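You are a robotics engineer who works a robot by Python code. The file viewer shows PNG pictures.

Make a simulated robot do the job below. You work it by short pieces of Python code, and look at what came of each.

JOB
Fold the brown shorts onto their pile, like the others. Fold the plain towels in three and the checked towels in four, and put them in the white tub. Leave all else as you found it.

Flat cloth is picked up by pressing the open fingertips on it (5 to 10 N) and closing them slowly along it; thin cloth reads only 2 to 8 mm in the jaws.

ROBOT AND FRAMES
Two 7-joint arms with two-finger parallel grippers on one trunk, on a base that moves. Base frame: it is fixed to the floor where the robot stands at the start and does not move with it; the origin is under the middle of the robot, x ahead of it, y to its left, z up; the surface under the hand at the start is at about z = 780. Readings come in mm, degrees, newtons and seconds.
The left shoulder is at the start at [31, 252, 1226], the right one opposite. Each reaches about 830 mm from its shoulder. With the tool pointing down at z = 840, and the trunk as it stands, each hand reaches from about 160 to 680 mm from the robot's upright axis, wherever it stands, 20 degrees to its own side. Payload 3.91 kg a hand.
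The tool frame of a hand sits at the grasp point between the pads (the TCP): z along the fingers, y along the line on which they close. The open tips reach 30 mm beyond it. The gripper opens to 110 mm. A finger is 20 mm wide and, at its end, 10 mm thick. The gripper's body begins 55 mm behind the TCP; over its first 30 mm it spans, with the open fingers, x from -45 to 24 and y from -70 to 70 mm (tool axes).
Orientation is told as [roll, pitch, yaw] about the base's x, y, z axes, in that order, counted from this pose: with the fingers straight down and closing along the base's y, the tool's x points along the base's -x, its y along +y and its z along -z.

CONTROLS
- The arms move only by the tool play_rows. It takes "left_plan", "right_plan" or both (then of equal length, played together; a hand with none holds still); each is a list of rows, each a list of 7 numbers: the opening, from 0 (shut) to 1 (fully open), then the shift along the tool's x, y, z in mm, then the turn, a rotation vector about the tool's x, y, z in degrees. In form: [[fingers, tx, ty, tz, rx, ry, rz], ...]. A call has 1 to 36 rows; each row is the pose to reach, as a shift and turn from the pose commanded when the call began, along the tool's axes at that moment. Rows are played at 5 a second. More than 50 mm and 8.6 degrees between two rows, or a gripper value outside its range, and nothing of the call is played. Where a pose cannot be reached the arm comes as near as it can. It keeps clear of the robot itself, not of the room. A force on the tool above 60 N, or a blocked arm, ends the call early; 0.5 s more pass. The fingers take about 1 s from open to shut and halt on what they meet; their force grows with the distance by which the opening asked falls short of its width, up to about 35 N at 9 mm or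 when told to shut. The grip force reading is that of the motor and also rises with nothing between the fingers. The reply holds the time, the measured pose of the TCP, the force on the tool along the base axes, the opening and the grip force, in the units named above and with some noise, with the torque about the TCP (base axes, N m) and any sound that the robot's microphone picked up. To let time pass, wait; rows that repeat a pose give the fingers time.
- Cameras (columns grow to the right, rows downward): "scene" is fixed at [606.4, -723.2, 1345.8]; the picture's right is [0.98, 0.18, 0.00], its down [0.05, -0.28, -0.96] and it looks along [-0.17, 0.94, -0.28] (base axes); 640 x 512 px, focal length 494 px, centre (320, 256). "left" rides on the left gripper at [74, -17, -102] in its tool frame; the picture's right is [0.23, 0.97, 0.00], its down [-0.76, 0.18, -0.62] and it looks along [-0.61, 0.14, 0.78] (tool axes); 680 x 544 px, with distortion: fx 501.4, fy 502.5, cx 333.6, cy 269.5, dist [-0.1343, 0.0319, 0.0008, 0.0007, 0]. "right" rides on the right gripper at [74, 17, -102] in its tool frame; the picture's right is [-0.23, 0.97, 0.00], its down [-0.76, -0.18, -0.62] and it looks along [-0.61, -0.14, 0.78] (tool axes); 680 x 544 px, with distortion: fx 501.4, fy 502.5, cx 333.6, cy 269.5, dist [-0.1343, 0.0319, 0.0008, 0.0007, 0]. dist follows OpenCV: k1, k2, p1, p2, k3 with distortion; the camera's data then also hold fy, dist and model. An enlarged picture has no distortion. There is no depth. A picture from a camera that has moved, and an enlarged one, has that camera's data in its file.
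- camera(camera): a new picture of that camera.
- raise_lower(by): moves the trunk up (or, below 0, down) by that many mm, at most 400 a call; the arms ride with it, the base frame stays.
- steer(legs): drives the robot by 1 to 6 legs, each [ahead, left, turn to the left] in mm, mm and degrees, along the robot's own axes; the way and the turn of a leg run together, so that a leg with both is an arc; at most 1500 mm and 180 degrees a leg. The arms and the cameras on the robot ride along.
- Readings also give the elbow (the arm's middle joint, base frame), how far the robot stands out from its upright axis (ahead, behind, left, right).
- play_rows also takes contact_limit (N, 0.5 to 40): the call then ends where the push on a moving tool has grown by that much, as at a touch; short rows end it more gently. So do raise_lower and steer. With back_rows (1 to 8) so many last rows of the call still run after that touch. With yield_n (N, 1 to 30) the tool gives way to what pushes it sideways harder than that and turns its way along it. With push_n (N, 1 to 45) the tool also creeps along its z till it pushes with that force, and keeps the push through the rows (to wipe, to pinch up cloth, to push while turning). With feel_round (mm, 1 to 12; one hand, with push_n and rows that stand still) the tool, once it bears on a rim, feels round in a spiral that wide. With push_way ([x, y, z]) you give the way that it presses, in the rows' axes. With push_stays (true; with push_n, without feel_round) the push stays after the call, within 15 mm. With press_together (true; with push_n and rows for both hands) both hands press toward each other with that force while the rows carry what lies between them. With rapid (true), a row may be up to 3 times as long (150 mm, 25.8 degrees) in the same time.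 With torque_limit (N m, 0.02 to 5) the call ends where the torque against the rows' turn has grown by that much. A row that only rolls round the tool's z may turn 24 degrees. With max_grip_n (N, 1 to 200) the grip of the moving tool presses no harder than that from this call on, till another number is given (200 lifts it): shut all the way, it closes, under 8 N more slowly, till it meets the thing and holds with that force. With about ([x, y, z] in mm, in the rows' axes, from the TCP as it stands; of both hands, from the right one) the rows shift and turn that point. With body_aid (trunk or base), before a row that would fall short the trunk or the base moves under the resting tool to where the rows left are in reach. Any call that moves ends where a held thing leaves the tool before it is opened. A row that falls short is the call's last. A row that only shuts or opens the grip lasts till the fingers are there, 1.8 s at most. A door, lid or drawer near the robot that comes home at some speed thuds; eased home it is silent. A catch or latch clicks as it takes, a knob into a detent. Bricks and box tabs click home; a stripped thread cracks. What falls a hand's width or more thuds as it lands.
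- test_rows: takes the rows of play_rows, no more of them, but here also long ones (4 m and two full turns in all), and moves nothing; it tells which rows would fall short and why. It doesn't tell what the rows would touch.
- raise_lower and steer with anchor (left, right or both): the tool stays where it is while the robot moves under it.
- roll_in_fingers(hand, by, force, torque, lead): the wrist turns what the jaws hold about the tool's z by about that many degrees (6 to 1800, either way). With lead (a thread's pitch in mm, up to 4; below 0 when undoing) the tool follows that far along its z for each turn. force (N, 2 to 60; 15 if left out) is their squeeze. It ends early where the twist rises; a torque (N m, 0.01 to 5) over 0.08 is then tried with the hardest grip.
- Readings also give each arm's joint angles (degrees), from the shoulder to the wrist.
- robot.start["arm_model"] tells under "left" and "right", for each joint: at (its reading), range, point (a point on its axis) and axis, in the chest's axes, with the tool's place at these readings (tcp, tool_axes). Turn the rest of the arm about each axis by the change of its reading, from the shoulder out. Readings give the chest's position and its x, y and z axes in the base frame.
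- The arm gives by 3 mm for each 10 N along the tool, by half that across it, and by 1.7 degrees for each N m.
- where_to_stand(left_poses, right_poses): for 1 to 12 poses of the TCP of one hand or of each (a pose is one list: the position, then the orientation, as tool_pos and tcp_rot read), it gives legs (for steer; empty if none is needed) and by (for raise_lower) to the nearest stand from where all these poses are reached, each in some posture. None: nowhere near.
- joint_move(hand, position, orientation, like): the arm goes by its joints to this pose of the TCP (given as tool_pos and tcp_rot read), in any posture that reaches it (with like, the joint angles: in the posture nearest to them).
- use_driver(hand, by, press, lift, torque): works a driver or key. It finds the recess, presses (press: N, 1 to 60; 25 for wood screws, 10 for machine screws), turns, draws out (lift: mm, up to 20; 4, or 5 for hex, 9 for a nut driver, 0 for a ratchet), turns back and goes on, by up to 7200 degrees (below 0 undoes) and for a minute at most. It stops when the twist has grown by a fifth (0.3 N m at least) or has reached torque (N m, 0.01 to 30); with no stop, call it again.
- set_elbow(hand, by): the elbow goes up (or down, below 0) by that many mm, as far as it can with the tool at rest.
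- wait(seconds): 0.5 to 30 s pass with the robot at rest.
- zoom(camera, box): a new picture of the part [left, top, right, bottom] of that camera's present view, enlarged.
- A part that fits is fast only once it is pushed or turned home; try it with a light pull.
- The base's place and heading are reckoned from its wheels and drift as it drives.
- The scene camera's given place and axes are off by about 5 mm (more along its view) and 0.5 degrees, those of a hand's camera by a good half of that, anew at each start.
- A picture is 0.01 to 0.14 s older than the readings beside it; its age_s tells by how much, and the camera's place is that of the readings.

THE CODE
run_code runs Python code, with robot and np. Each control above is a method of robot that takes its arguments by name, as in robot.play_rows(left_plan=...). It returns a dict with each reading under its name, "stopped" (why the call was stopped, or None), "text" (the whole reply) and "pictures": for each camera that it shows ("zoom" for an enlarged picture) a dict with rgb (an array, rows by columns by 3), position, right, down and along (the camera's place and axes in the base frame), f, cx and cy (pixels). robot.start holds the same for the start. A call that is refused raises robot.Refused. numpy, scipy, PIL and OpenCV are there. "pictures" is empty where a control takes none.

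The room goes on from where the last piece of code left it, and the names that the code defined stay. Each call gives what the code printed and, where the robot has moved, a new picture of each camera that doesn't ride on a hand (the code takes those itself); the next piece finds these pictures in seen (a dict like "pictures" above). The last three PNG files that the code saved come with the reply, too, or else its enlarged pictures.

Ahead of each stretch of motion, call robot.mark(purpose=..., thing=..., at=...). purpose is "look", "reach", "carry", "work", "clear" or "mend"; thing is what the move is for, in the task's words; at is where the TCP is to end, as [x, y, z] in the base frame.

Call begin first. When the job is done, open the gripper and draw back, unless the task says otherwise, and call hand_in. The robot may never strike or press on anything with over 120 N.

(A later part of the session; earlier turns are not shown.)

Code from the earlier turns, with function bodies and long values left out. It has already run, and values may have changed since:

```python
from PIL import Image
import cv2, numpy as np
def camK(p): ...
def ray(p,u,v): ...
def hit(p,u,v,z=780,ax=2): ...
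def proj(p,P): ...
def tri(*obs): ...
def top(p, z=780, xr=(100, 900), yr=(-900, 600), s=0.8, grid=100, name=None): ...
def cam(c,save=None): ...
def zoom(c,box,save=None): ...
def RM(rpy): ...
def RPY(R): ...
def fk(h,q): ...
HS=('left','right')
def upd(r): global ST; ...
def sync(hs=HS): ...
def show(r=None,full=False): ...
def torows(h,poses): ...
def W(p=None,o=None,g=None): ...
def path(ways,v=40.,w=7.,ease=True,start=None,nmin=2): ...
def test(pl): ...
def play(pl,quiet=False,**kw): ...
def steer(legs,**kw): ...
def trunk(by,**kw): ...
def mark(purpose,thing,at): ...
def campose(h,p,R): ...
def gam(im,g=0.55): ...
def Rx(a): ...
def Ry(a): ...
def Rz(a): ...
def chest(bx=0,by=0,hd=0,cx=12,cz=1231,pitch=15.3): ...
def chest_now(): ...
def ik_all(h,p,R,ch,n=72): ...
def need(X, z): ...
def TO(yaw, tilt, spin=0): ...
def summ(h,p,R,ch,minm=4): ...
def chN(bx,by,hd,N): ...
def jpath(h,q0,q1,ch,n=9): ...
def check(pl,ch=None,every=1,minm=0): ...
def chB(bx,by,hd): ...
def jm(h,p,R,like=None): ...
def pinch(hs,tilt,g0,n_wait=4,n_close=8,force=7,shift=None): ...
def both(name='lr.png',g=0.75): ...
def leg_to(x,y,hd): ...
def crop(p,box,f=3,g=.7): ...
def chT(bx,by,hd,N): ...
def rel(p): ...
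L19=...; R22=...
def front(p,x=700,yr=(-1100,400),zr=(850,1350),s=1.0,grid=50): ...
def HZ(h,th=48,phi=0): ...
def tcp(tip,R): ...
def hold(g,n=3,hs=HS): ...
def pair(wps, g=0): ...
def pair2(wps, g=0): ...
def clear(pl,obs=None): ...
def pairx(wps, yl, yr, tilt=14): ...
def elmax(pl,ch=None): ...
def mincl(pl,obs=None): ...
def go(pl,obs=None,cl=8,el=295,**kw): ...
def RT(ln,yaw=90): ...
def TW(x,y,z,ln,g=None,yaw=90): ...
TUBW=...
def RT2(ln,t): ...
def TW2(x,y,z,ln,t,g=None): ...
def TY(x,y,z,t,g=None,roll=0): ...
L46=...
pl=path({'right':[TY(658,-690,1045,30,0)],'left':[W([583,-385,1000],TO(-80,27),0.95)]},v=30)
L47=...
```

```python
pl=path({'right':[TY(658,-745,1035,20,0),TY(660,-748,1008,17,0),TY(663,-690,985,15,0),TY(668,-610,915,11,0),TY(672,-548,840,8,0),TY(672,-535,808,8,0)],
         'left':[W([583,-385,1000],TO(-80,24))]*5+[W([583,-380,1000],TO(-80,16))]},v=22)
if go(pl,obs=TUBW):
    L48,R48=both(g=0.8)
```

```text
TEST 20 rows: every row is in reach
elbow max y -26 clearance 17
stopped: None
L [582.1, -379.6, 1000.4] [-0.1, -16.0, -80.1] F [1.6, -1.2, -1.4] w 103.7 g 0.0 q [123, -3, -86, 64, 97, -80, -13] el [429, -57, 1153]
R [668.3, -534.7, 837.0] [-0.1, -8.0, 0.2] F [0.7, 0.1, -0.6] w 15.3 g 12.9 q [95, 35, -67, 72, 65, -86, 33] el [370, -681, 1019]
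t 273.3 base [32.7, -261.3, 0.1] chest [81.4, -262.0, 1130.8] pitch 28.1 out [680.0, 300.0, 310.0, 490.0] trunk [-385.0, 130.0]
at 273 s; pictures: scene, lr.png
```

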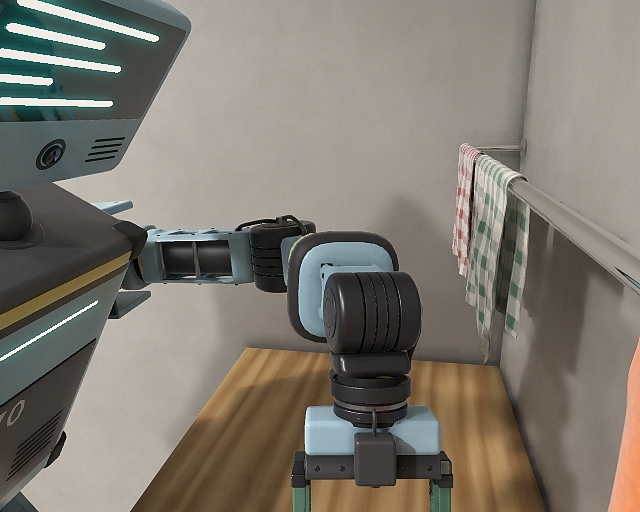

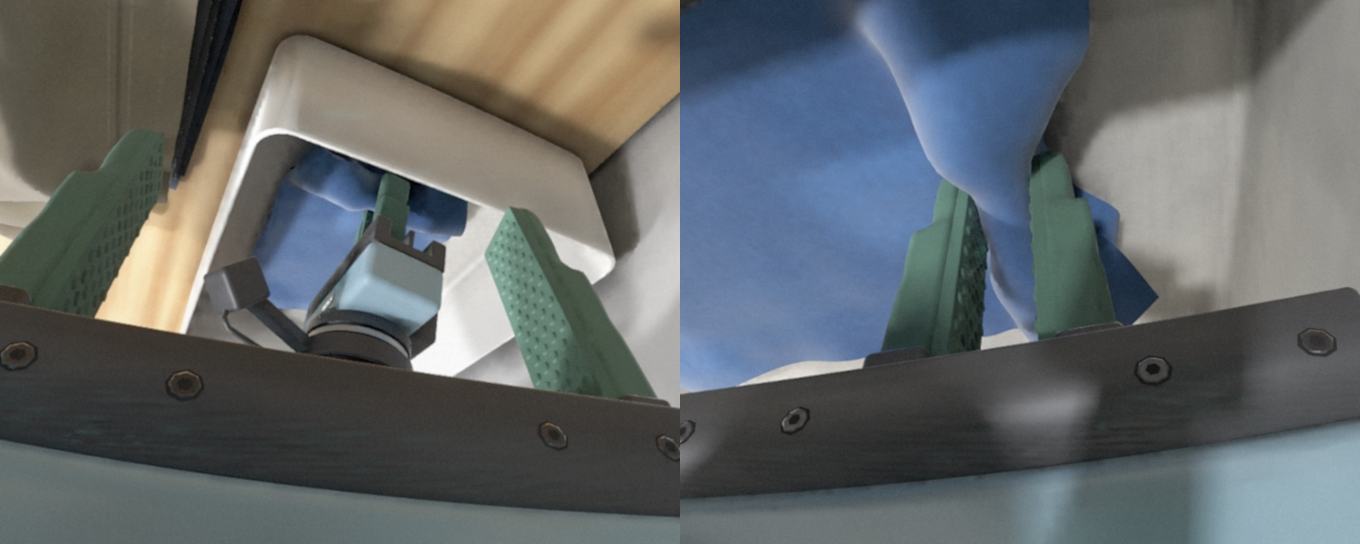

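```python
pl=path({'right':[TY(672,-534,800,8,0.1),TY(672,-530,799,8,0.35),TY(672,-526,799,8,0.66)]},v=6,ease=False)
print(len(pl['right']))
if go(pl,obs=TUBW,cl=3,max_grip_n=200):
    pl=path({'right':[TY(670,-530,850,8,0.7),W(tcp([655,-700,925],RT2(-8,0)),RT2(-8,0),0.9)]},v=30)
    go(pl,obs=TUBW,cl=3)
    L49,R49=both(g=0.8)
    Image.fromarray(np.hstack([gam(top(p,z=805,xr=(540,820),yr=(-800,-440),s=1.9,grid=50),.8) for p in(L49,R49)])).save('t.png')
```

```text
4
TEST 4 rows: every row is in reach
elbow max y -999 clearance 7
stopped: None
L [582.2, -379.7, 1000.4] [-0.1, -16.0, -80.1] F [1.1, -1.2, -1.5] w 103.7 g 0.1 q [123, -3, -86, 64, 97, -80, -13] el [429, -57, 1153]
R [668.5, -526.3, 828.8] [-0.1, -8.0, 0.1] F [0.8, -0.1, 0.7] w 72.4 g 0.4 q [94, 34, -67, 72, 64, -86, 34] el [372, -675, 1015]
t 274.5 base [32.7, -261.3, 0.1] chest [81.5, -262.0, 1130.8] pitch 28.1 out [680.0, 300.0, 310.0, 490.0] trunk [-385.0, 130.0]
TEST 23 rows: every row is in reach
elbow max y -999 clearance 9
stopped: None
L [582.2, -379.6, 1000.4] [-0.1, -16.0, -80.1] F [0.8, -0.8, -1.6] w 103.7 g 0.0 q [123, -3, -86, 64, 97, -80, -13] el [429, -57, 1153]
R [651.3, -699.9, 954.3] [-8.2, 0.1, 90.0] F [0.8, 0.6, -0.3] w 99.3 g 0.1 q [107, 52, -67, 71, 76, -93, -74] el [326, -757, 1088]
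t 279.5 base [32.7, -261.3, 0.1] chest [81.6, -262.0, 1130.4] pitch 28.1 out [690.0, 300.0, 310.0, 560.0] trunk [-385.0, 130.0]
at 280 s; pictures: scene, lr.png, t.png
```

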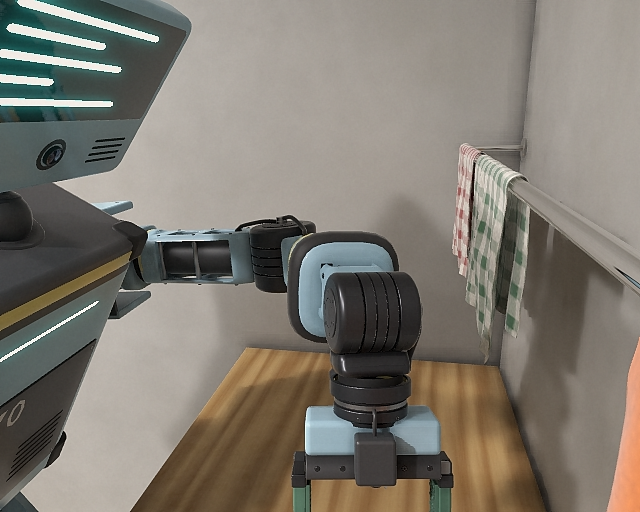

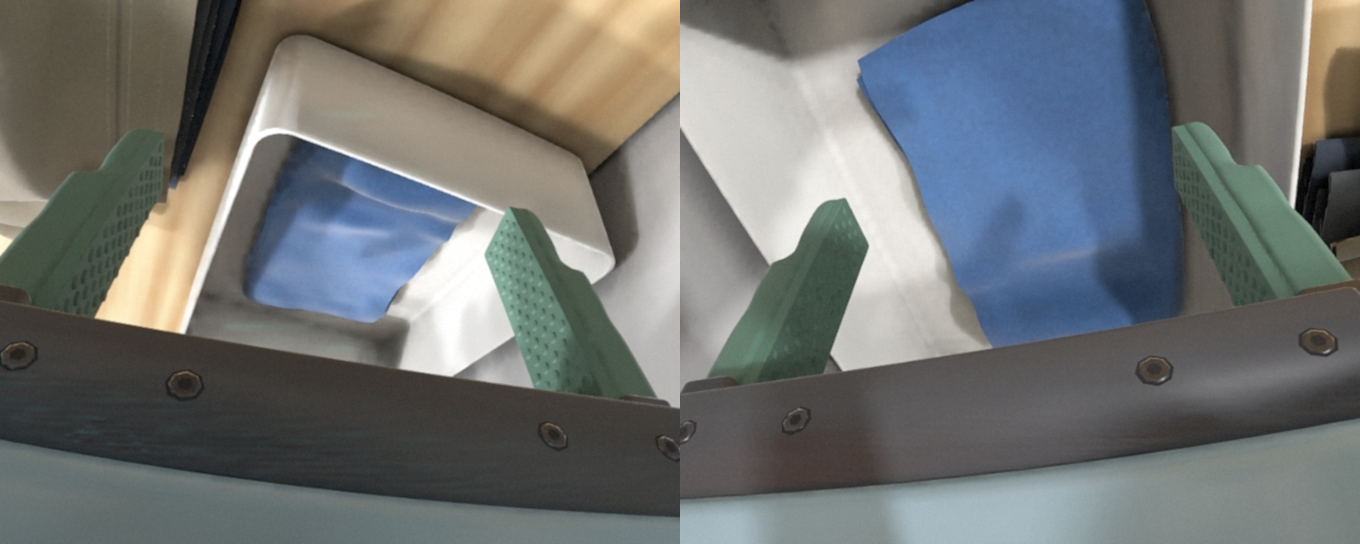

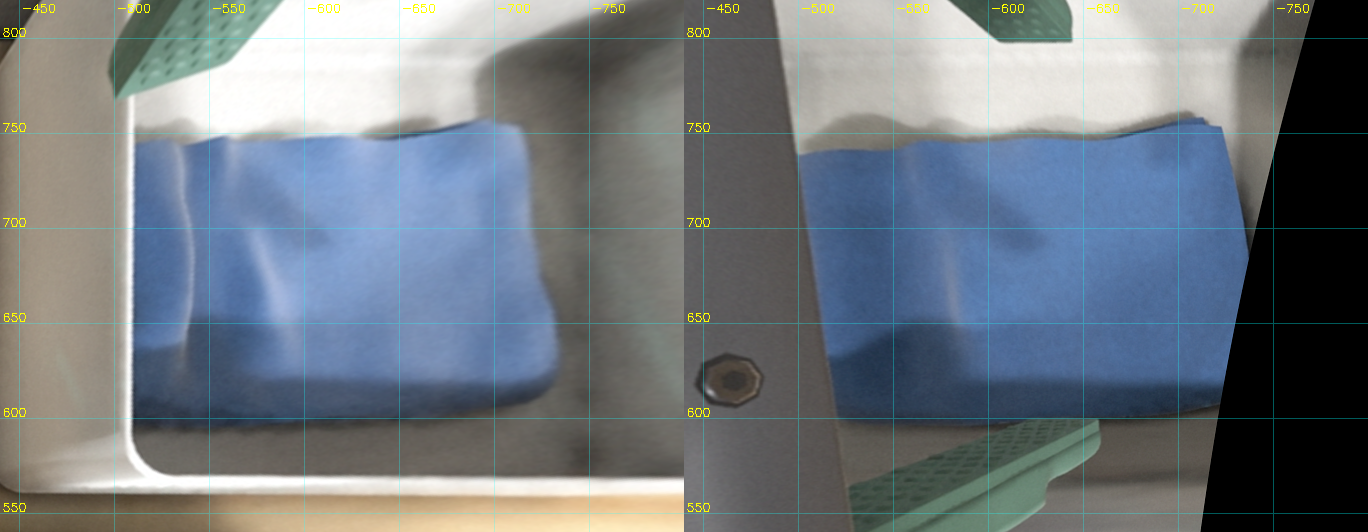

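```python
mark('reach','orange towel',[672,-766,1060])
pl=path({'right':[W([640,-735,975],TO(85,22),0.8)],'left':[W([585,-400,1020],TO(-70,45),0.7)]},v=38)
if go(pl):
    R50=cam('right');Image.fromarray(gam(R50['rgb'],.8)).save('r.png')
RLo=HZ('left',52);RRo=HZ('right',42)
tL=np.array([701,-560,1059.]);tR=np.array([695,-746,1060.])
plA=path({'left':[W(tcp(tL,RLo)-85*RLo[:,2],RLo,0.48)],'right':[W(tcp(tR,RRo)-85*RRo[:,2],RRo,0.48)]},v=38)
plB=path({'left':[W(tcp(tL,RLo))],'right':[W(tcp(tR,RRo))]},v=22,start={h:plA[h][-1] for h in HS})
al={h:plA[h]+plB[h] for h in HS};check(al,every=3);r=test(al)
```

```text
TEST 7 rows: every row is in reach
elbow max y 15 clearance 41
stopped: None
L [584.3, -399.2, 1020.3] [0.2, -45.1, -70.4] F [1.1, -1.0, -2.1] w 76.8 g 0.1 q [118, 10, -84, 85, 84, -51, 7] el [433, 16, 1123]
R [640.3, -734.9, 975.2] [-0.2, -22.0, 85.1] F [0.3, 0.4, -0.6] w 88.4 g 0.1 q [108, 49, -59, 48, 92, -102, -86] el [335, -749, 1096]
t 282.5 base [32.7, -261.3, 0.1] chest [81.5, -261.7, 1131.3] pitch 28.1 out [670.0, 300.0, 340.0, 600.0] trunk [-385.0, 130.0]
left outermost elbow y / joint margin: 16/33 18/33 13/32 0/30 -20/26 -48/22 -110/11 -120/9
right outermost elbow y / joint margin: -759/28 -787/33 -810/40 -826/47 -835/55 -832/59 -820/64 -818/64
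TEST 20 rows: every row is in reach
at 283 s; pictures: scene, r.png
```

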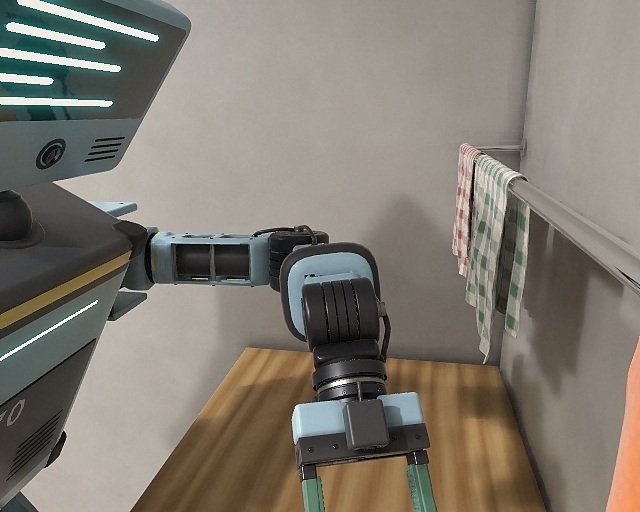

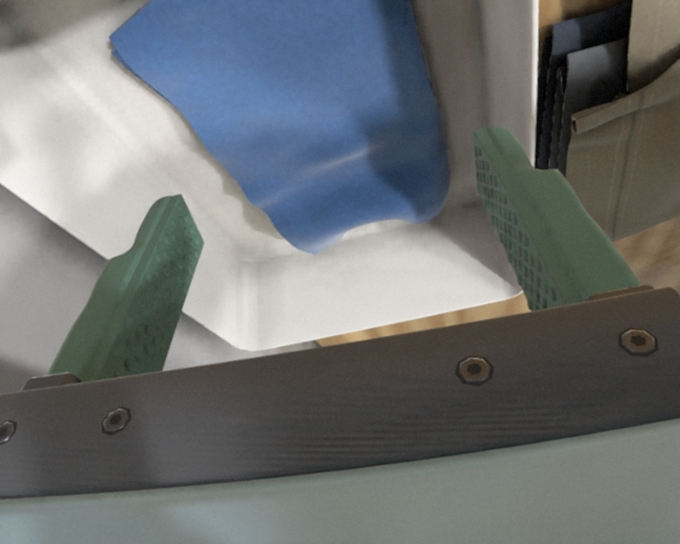

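```python
for z in(795,810,825): print(z,[hit(R50,*uv,z)[:2].round().tolist() for uv in[(315,252),(375,221),(432,220),(112,38)]],[hit(L49,*uv,z)[:2].round().tolist() for uv in[(330,180),(400,212),(455,222),(300,145),(470,208)]])
Z=zoom('right',[210,120,470,300]);Image.fromarray(gam(Z['rgb'],.7)).save('z1.png')
L50=cam('left','l.png')
```

```text
795 [[729.0, -459.0], [666.0, -485.0], [618.0, -466.0], [759.0, -715.0]] [[635.0, -547.0], [701.0, -555.0], [748.0, -545.0], [602.0, -524.0], [749.0, -525.0]]
810 [[722.0, -482.0], [663.0, -507.0], [618.0, -489.0], [750.0, -723.0]] [[630.0, -533.0], [693.0, -541.0], [738.0, -531.0], [599.0, -511.0], [739.0, -512.0]]
825 [[715.0, -506.0], [660.0, -528.0], [618.0, -512.0], [741.0, -730.0]] [[626.0, -519.0], [685.0, -526.0], [727.0, -517.0], [596.0, -498.0], [728.0, -499.0]]
at 283 s; pictures: z1.png, l.png
```

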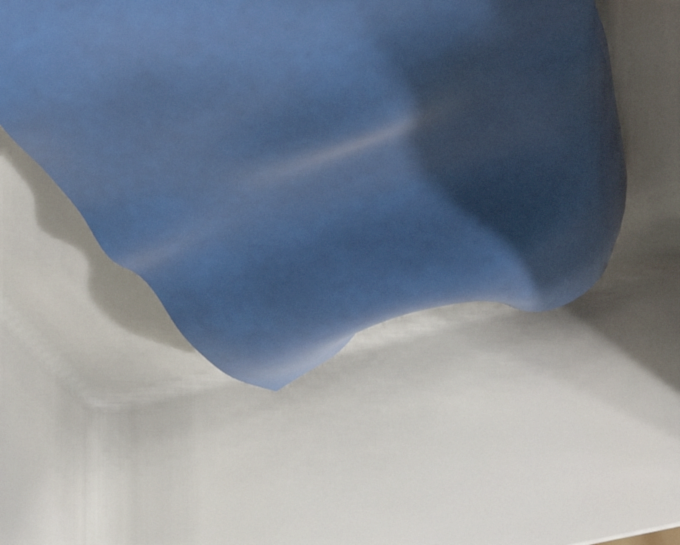

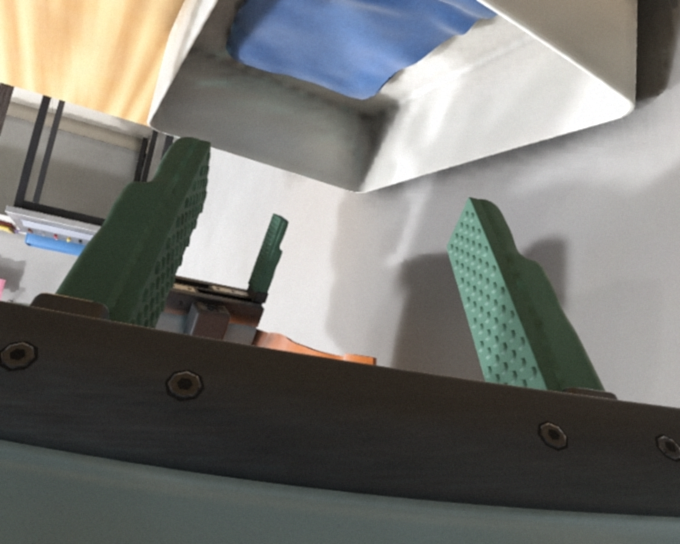

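```python
if go(plA):
    L51,R51=both(g=0.9)
```

```text
TEST 14 rows: every row is in reach
elbow max y 18 clearance 62
stopped: None
L [629.8, -469.2, 1058.6] [-18.0, -89.8, -34.2] F [1.0, -0.8, -2.1] w 53.0 g 0.0 q [90, -1, -65, 83, 9, -27, 45] el [399, -45, 976]
R [609.4, -823.4, 1059.7] [163.0, -89.7, -121.2] F [0.6, 0.1, 0.1] w 52.4 g 0.1 q [59, 69, -13, 64, 151, -62, -80] el [189, -822, 1026]
t 286.5 base [32.7, -261.3, 0.1] chest [81.7, -261.9, 1130.1] pitch 28.2 out [650.0, 300.0, 320.0, 740.0] trunk [-385.0, 130.0]
at 287 s; pictures: scene, lr.png
```

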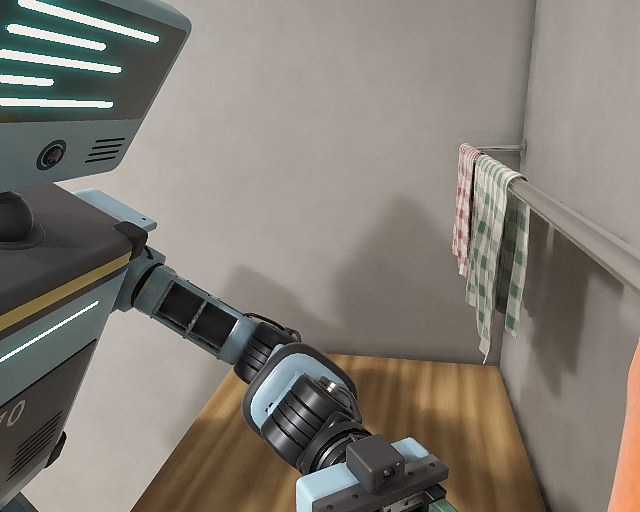

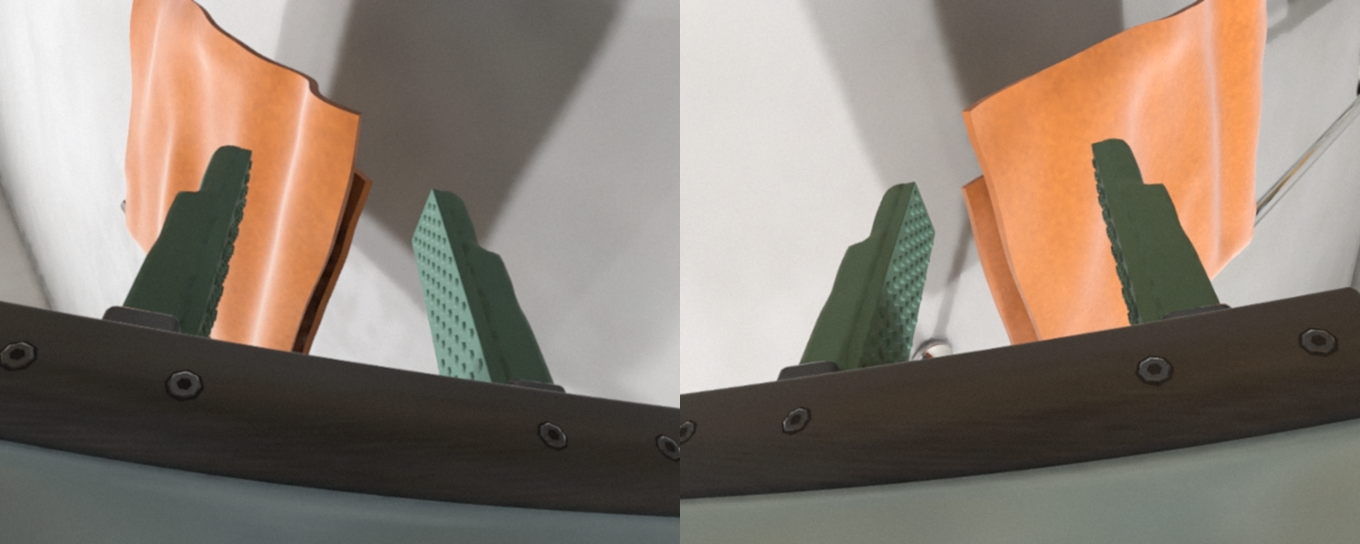

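```python
print(proj(L51,[697.5,-537.5,1050.2]),proj(R51,[691.2,-769.8,1050.9]))
print('L',tri((L51,359,116),(L19,286,123),(R22,613,85)),hit(L51,359,116,1050))
print('R',tri((R51,288,111),(L19,66,76),(R22,242,164)),hit(R51,288,111,1051))
print('back',hit(L51,369,182,720,0),hit(R51,285,187,718,0))
```

```text
[366.   97.3] [294.8  97.4]
L (array([ 695.4, -536.6, 1052.5]), [4.9, 1.7, 3.5]) [ 680.1 -521.6 1050. ]
R (array([ 693.1, -772. , 1052.4]), [3.4, 2.9, 1.8]) [ 682.3 -780.2 1051. ]
back [ 720.  -542.1 1096. ] [ 718.  -772.4 1099.3]
at 287 s; pictures: none, as the robot has not moved
```

```python
tL=np.array([702,-561,1062.]);tR=np.array([698,-746,1062.])
plB=path({'left':[W(tcp(tL,RLo))],'right':[W(tcp(tR,RRo))]},v=22)
if go(plB,quiet=True):
    L52,R52=both(g=0.9)
```

```text
TEST 6 rows: every row is in reach
elbow max y -30 clearance 82
at 288 s; pictures: scene, lr.png
```

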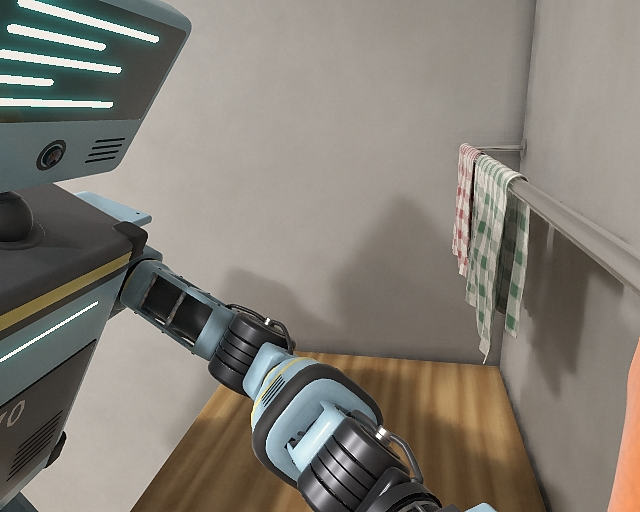

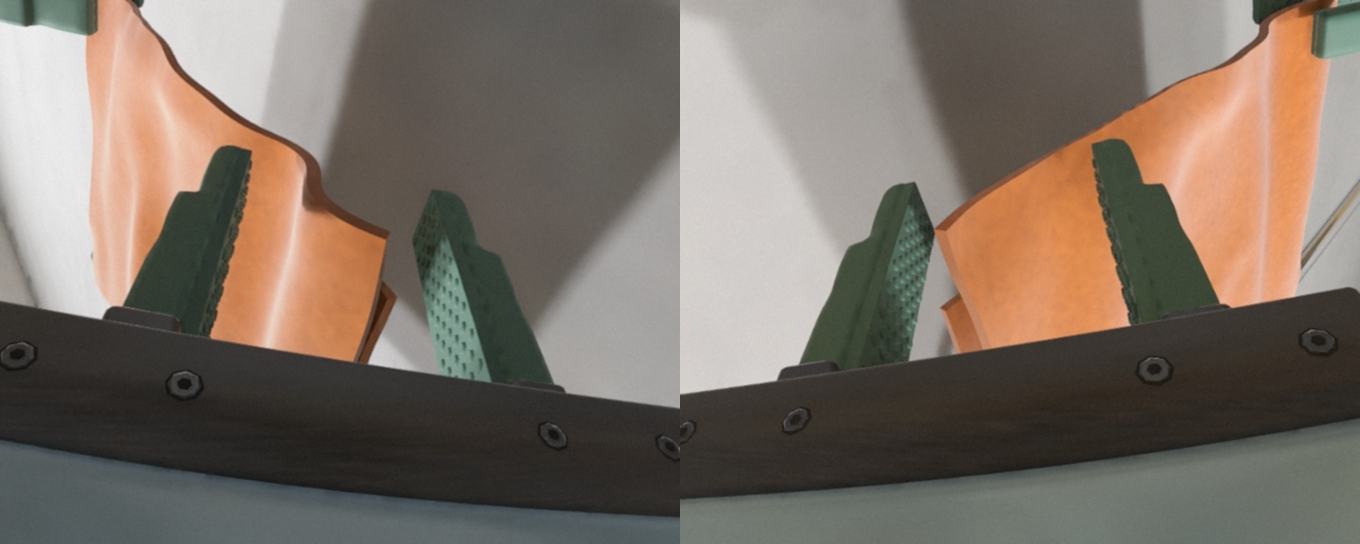

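```python
for nm,X,t,R in[('L',tri((L52,387,238),(L51,359,116)),tL,RLo),('R',tri((R52,261,230),(R51,288,111)),tR,RRo),('Rback',tri((R52,263,306),(R51,284,187)),tR,RRo),('Lback',tri((L52,396,296),(L51,372,182)),tL,RLo)]:
    print(nm,X,'in tool axes from tip',R.T@(X[0]-t))
play(hold(0,4))
pl=path(pair2([(630,-535,-723,1085,(52,-3),(44,-3)),(540,-440,-632,1190,(50,15),(46,15)),(450,-300,-494,1295,(48,35),(48,35)),(410,-190,-384,1305,(48,40),(48,40)),(395,-160,-354,1250,(48,43),(48,43))]),v=32)
check(pl,every=3);r=test(pl);print(elmax(pl))
```

```text
L (array([ 685.8, -526.3, 1052.3]), [0.7, 0.7]) in tool axes from tip [  9.7   8.6 -37.3]
R (array([ 689.8, -776.4, 1053.5]), [0.8, 0.8]) in tool axes from tip [  8.5 -17.1 -26.5]
Rback (array([ 718.4, -773.5, 1098.6]), [0.8, 0.8]) in tool axes from tip [-36.6 -34.1  -3.2]
Lback (array([ 718.6, -538.5, 1093.6]), [0.5, 0.5]) in tool axes from tip [-31.6  27.   -7.5]
stopped: None
L [682.7, -537.1, 1062.1] [26.6, -89.9, -78.7] F [1.2, -0.7, -2.3] w 3.1 g 34.5 q [99, -17, -66, 51, 12, -13, 44] el [397, -132, 1028]
R [676.2, -766.2, 1061.8] [-177.9, -89.7, -140.0] F [0.6, 0.3, -0.3] w 2.7 g 34.4 q [72, 56, -16, 61, 134, -59, -74] el [252, -787, 1003]
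t 294.5 base [32.7, -261.3, 0.1] chest [81.8, -261.9, 1130.0] pitch 28.2 out [680.0, 300.0, 320.0, 690.0] trunk [-385.0, 130.0]
left outermost elbow y / joint margin: -109/11 -49/21 2/30 57/30 116/26 181/22 249/18 281/8 281/8
right outermost elbow y / joint margin: -822/65 -843/57 -848/41 -848/31 -843/27 -831/23 -804/18 -800/8 -800/8
TEST 22 rows: left hand would fall short: row 16, 17, 18, 19, 20, 21, 22 (row 16: the arm would meet the robot's body; short by 32.0 mm and 2.0 degrees; another posture of the arm reaches the last pose; with body_aid the robot looks for a place from which the rows are in reach)
281.21474772232114
at 295 s; pictures: scene
```

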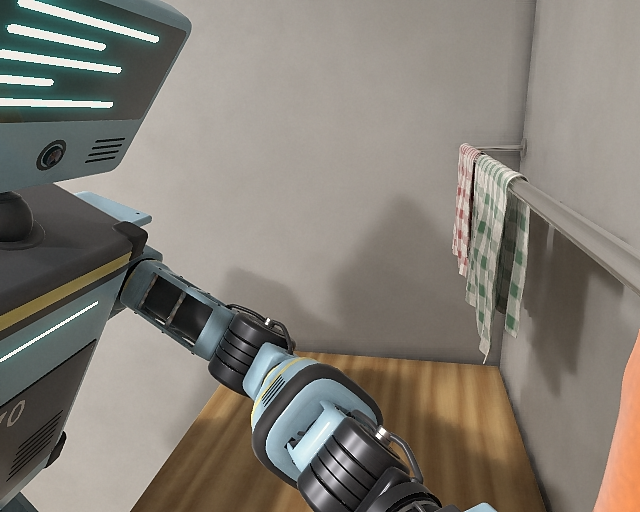

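```python
pl=path(pair2([(640,-535,-721,1090,(52,-3),(44,-3)),(575,-440,-628,1200,(52,12),(46,12)),(530,-290,-479,1295,(52,28),(48,28)),(470,-170,-360,1300,(50,38),(48,38)),(420,-160,-350,1240,(48,43),(48,43))]),v=30)
mark('carry','orange towel',pl['right'][-1][0])
if go(pl):
    r=robot.wait(seconds=2);upd(r)
```

```text
TEST 24 rows: every row is in reach
elbow max y 279 clearance 86
stopped: None
L [405.8, -137.6, 1253.9] [-47.9, -47.0, -0.3] F [0.8, -0.5, -2.0] w 3.1 g 34.5 q [107, 38, -20, 134, 91, -91, 69] el [370, 185, 1097]
R [406.0, -372.5, 1253.4] [48.1, -47.0, -0.1] F [0.8, 0.0, 0.0] w 2.7 g 35.5 q [121, 51, -40, 134, 95, -71, 70] el [322, -761, 1155]
t 300.0 base [32.7, -261.3, 0.1] chest [81.8, -261.9, 1130.2] pitch 28.2 out [410.0, 300.0, 520.0, 570.0] trunk [-385.0, 130.0]
at 302 s; pictures: scene
```

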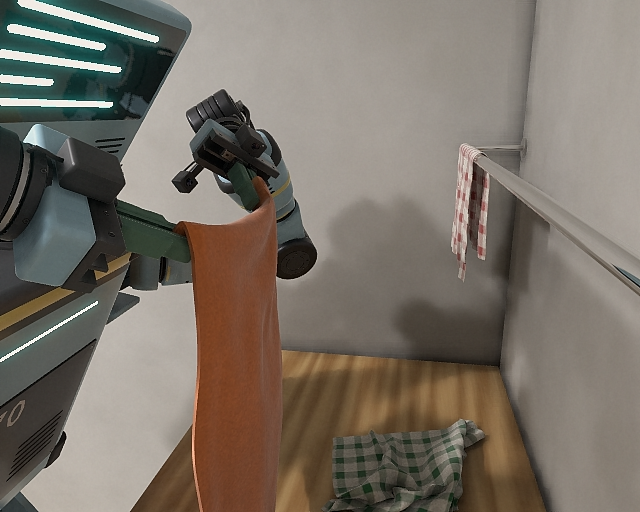

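```python
S=cam('scene');Image.fromarray(gam(top(S,z=785,xr=(380,830),yr=(-200,200),s=2,grid=50),.75)).save('t.png')
Zs=zoom('scene',[300,390,500,512]);Image.fromarray(gam(Zs['rgb'],.7)).save('z1.png')
L53,R53=both(g=.9)
```

```text
at 308 s; pictures: t.png, z1.png, lr.png
```

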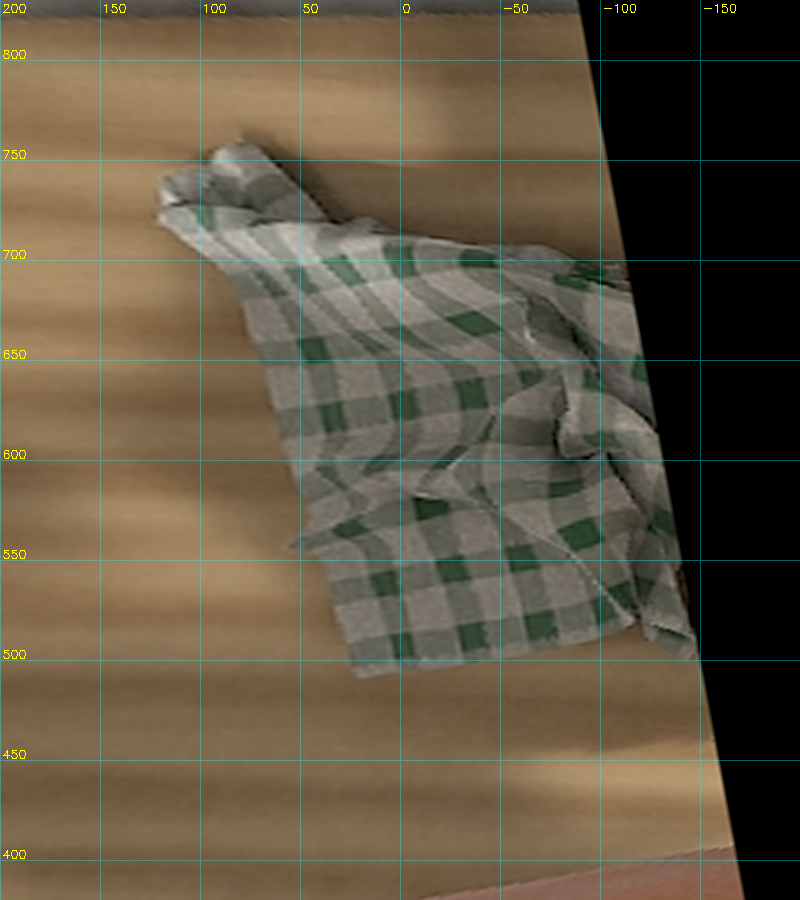

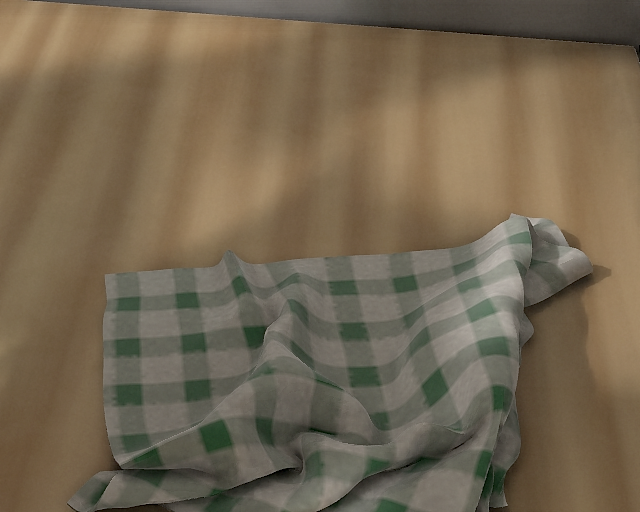

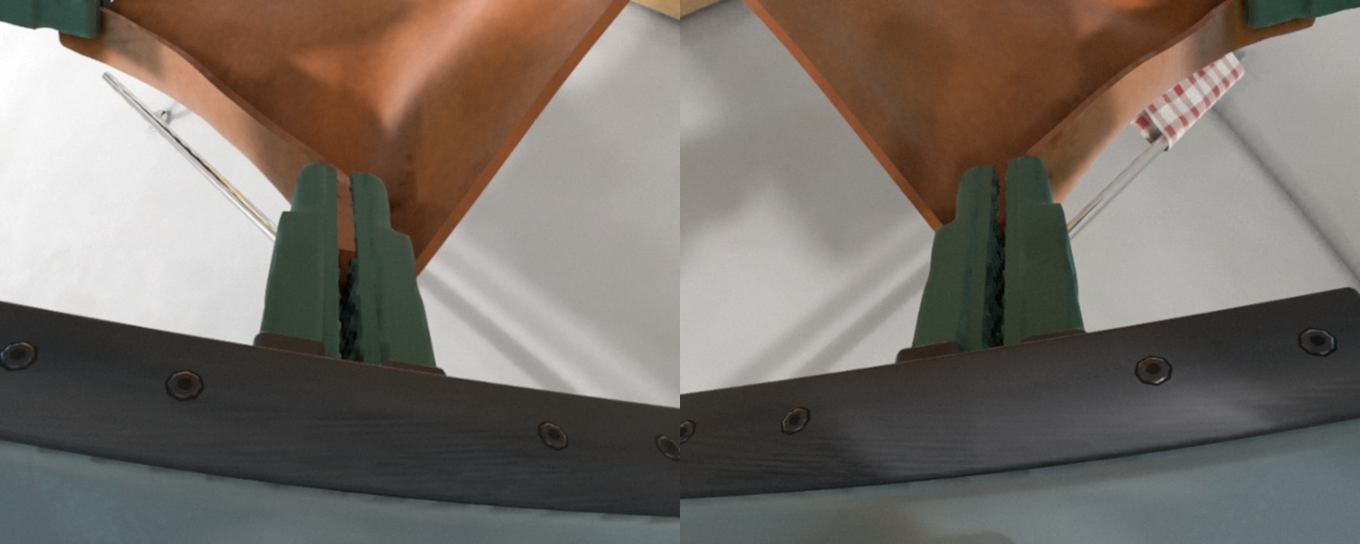

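```python
mark('carry','orange towel',[220,-372,1254])
steer([[-186,0,0]])
S=cam('scene','s.png')
```

```text
stopped: None
L [217.2, -137.4, 1254.3] [-47.9, -47.1, -0.2] F [1.0, -0.4, -2.2] w 3.1 g 35.1 q [107, 38, -20, 134, 91, -91, 68] el [182, 185, 1097]
R [217.6, -371.9, 1253.5] [48.0, -47.0, 0.0] F [0.4, 0.3, 0.2] w 2.7 g 35.1 q [121, 51, -40, 134, 95, -71, 70] el [135, -761, 1156]
t 309.7 base [-154.9, -264.7, 0.0] chest [-106.7, -262.1, 1130.4] pitch 28.1 out [410.0, 300.0, 520.0, 570.0] trunk [-385.0, 129.0]
at 310 s; pictures: scene, s.png
```

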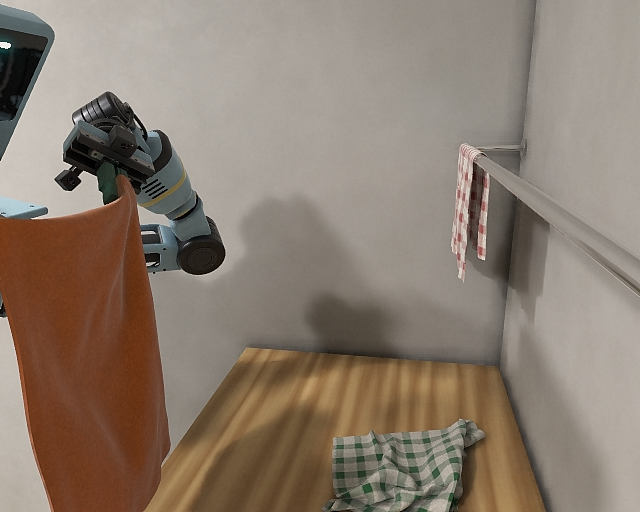

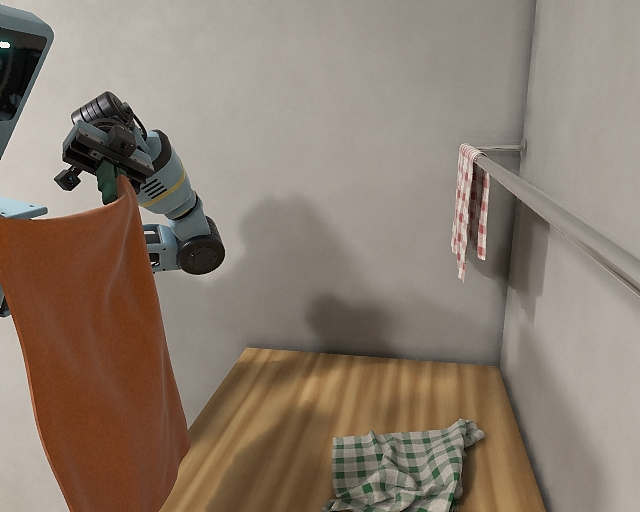

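```python
show()
p=cam('scene')
```

```text
L [217.2, -137.4, 1254.3] [-47.9, -47.1, -0.2] F [1.0, -0.4, -2.2] w 3.1 g 35.1 q [107, 38, -20, 134, 91, -91, 68] el [182, 185, 1097]
R [217.6, -371.9, 1253.5] [48.0, -47.0, 0.0] F [0.4, 0.3, 0.2] w 2.7 g 35.1 q [121, 51, -40, 134, 95, -71, 70] el [135, -761, 1156]
t 309.7 base [-154.9, -264.7, 0.0] chest [-106.7, -262.1, 1130.4] pitch 28.1 out [410.0, 300.0, 520.0, 570.0] trunk [-385.0, 129.0]
at 314 s; pictures: none, as the robot has not moved
```

```python
p=cam('scene');Image.fromarray(gam(p['rgb'],0.8)).resize((1280,1024),Image.LANCZOS).save('s.png')
a,b=both()
```

```text
at 314 s; pictures: s.png, lr.png
```

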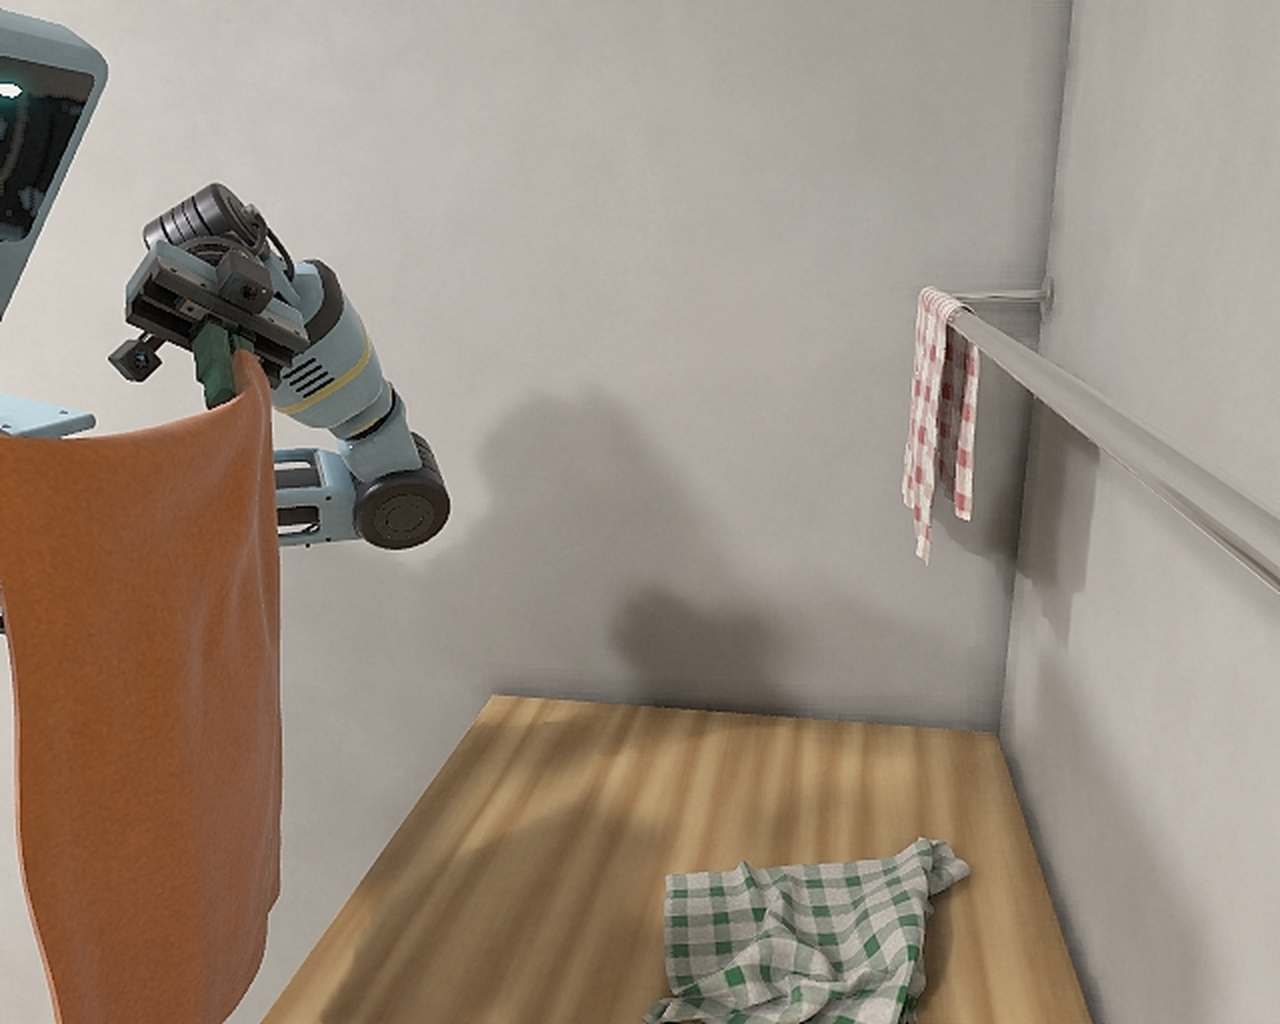

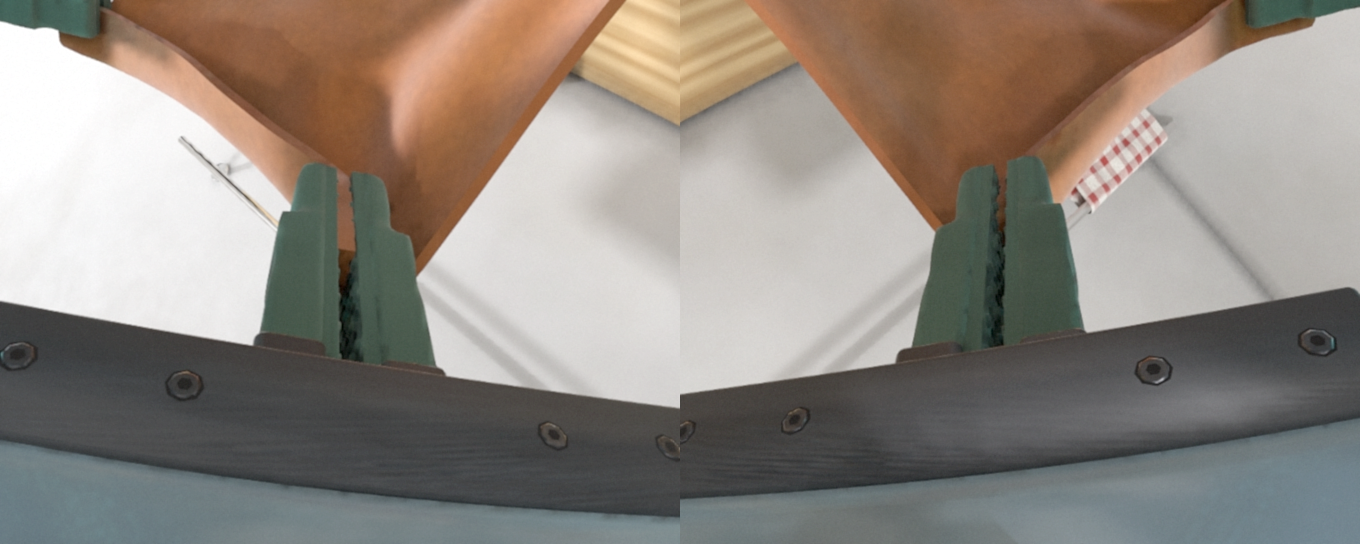

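```python
import time
p1=cam('scene');time.sleep(0.4);p2=cam('scene')
print(np.abs(p1['rgb'].astype(float)-p2['rgb'])[200:,0:160].mean())
Image.fromarray(np.hstack([gam(p['rgb'],0.8)[150:,:300],gam(p1['rgb'],0.8)[150:,:300],gam(p2['rgb'],0.8)[150:,:300]])).resize((1800,724),Image.LANCZOS).save('s.png')
pl=path(pair([(223,-255,1215,190,48,45),(223,-253,1180,190,48,46),(287,-252,1156,190,48,50),(405,-252,1045,190,48,56),(517,-252,928,190,48,62)]),v=26)
print(len(pl['left']),elmax(pl),mincl(pl,None),test(pl)['text'][:300])
```

```text
1.131063034188034
TEST 20 rows: every row is in reach
20 288.7153027346419 62.130034021096264 every row is in reach
at 314 s; pictures: scene, s.png
```

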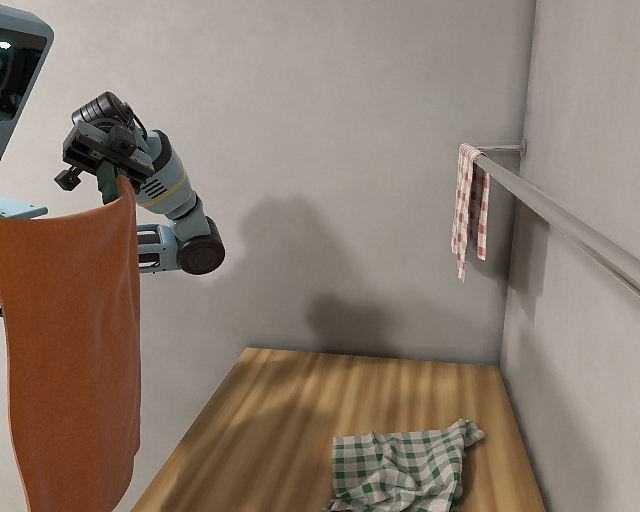

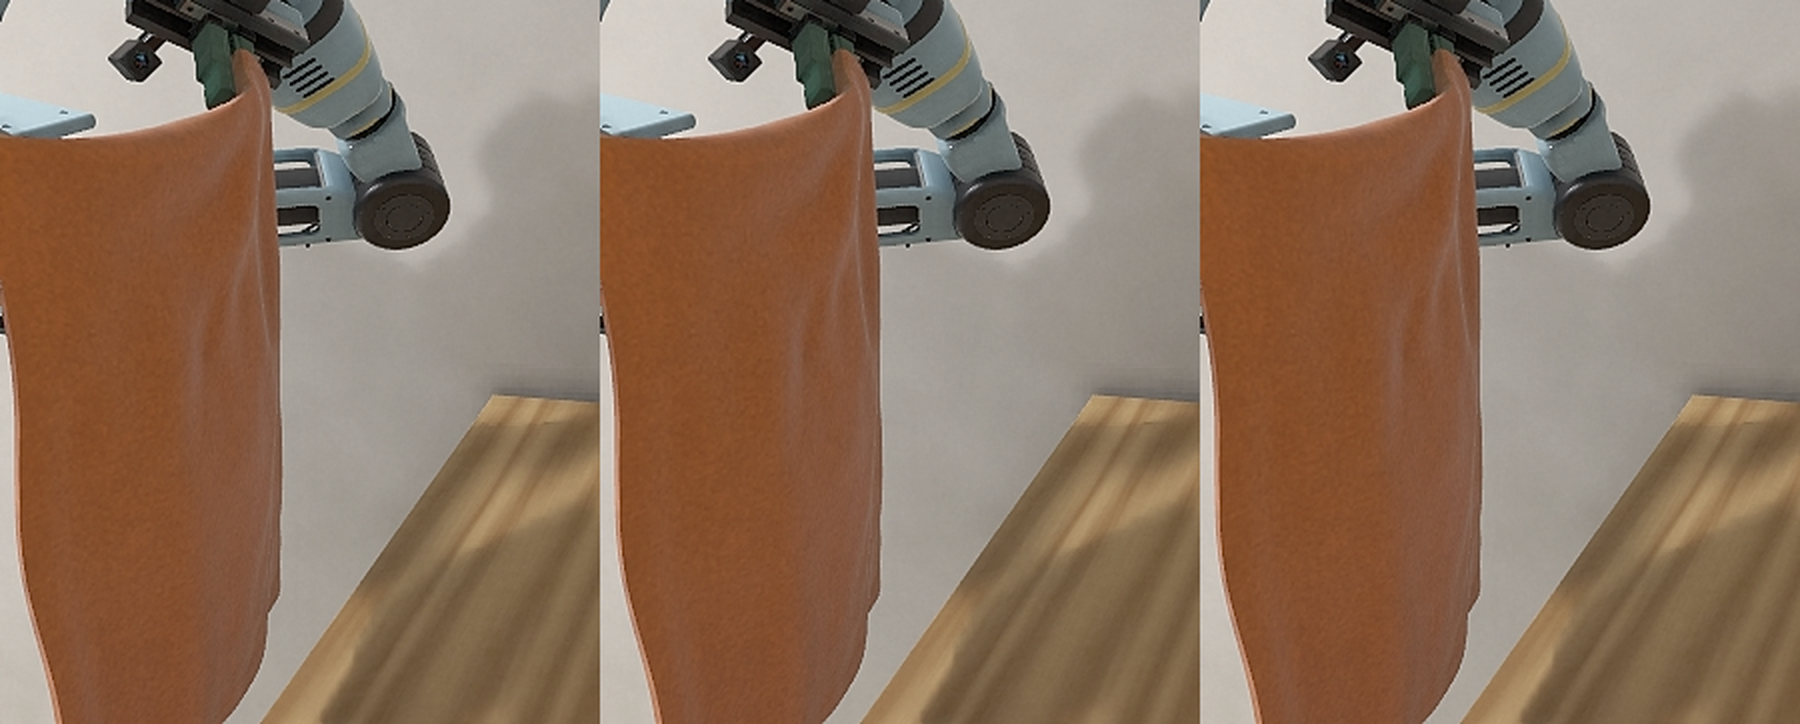

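```python
mark('carry','orange plain towel',pl['right'][-1][0])
r=go(pl)
p=cam('scene');Image.fromarray(gam(p['rgb'],0.8)).resize((1280,1024),Image.LANCZOS).save('s.png')
a,b=both()
```

```text
TEST 20 rows: every row is in reach
elbow max y 289 clearance 62
stopped: None
L [507.5, -135.4, 945.1] [-48.1, -28.1, -0.2] F [1.4, -0.3, -1.5] w 3.1 g 35.3 q [82, 24, -34, 76, 80, -71, 14] el [176, 112, 958]
R [508.0, -369.0, 945.4] [47.8, -28.1, 0.3] F [0.7, 0.3, -0.4] w 2.7 g 35.2 q [92, 31, -56, 76, 93, -57, 16] el [186, -664, 1005]
t 318.3 base [-155.3, -264.7, 0.0] chest [-106.4, -262.2, 1130.8] pitch 28.1 out [690.0, 300.0, 450.0, 480.0] trunk [-385.0, 129.0]
at 318 s; pictures: scene, s.png, lr.png
```

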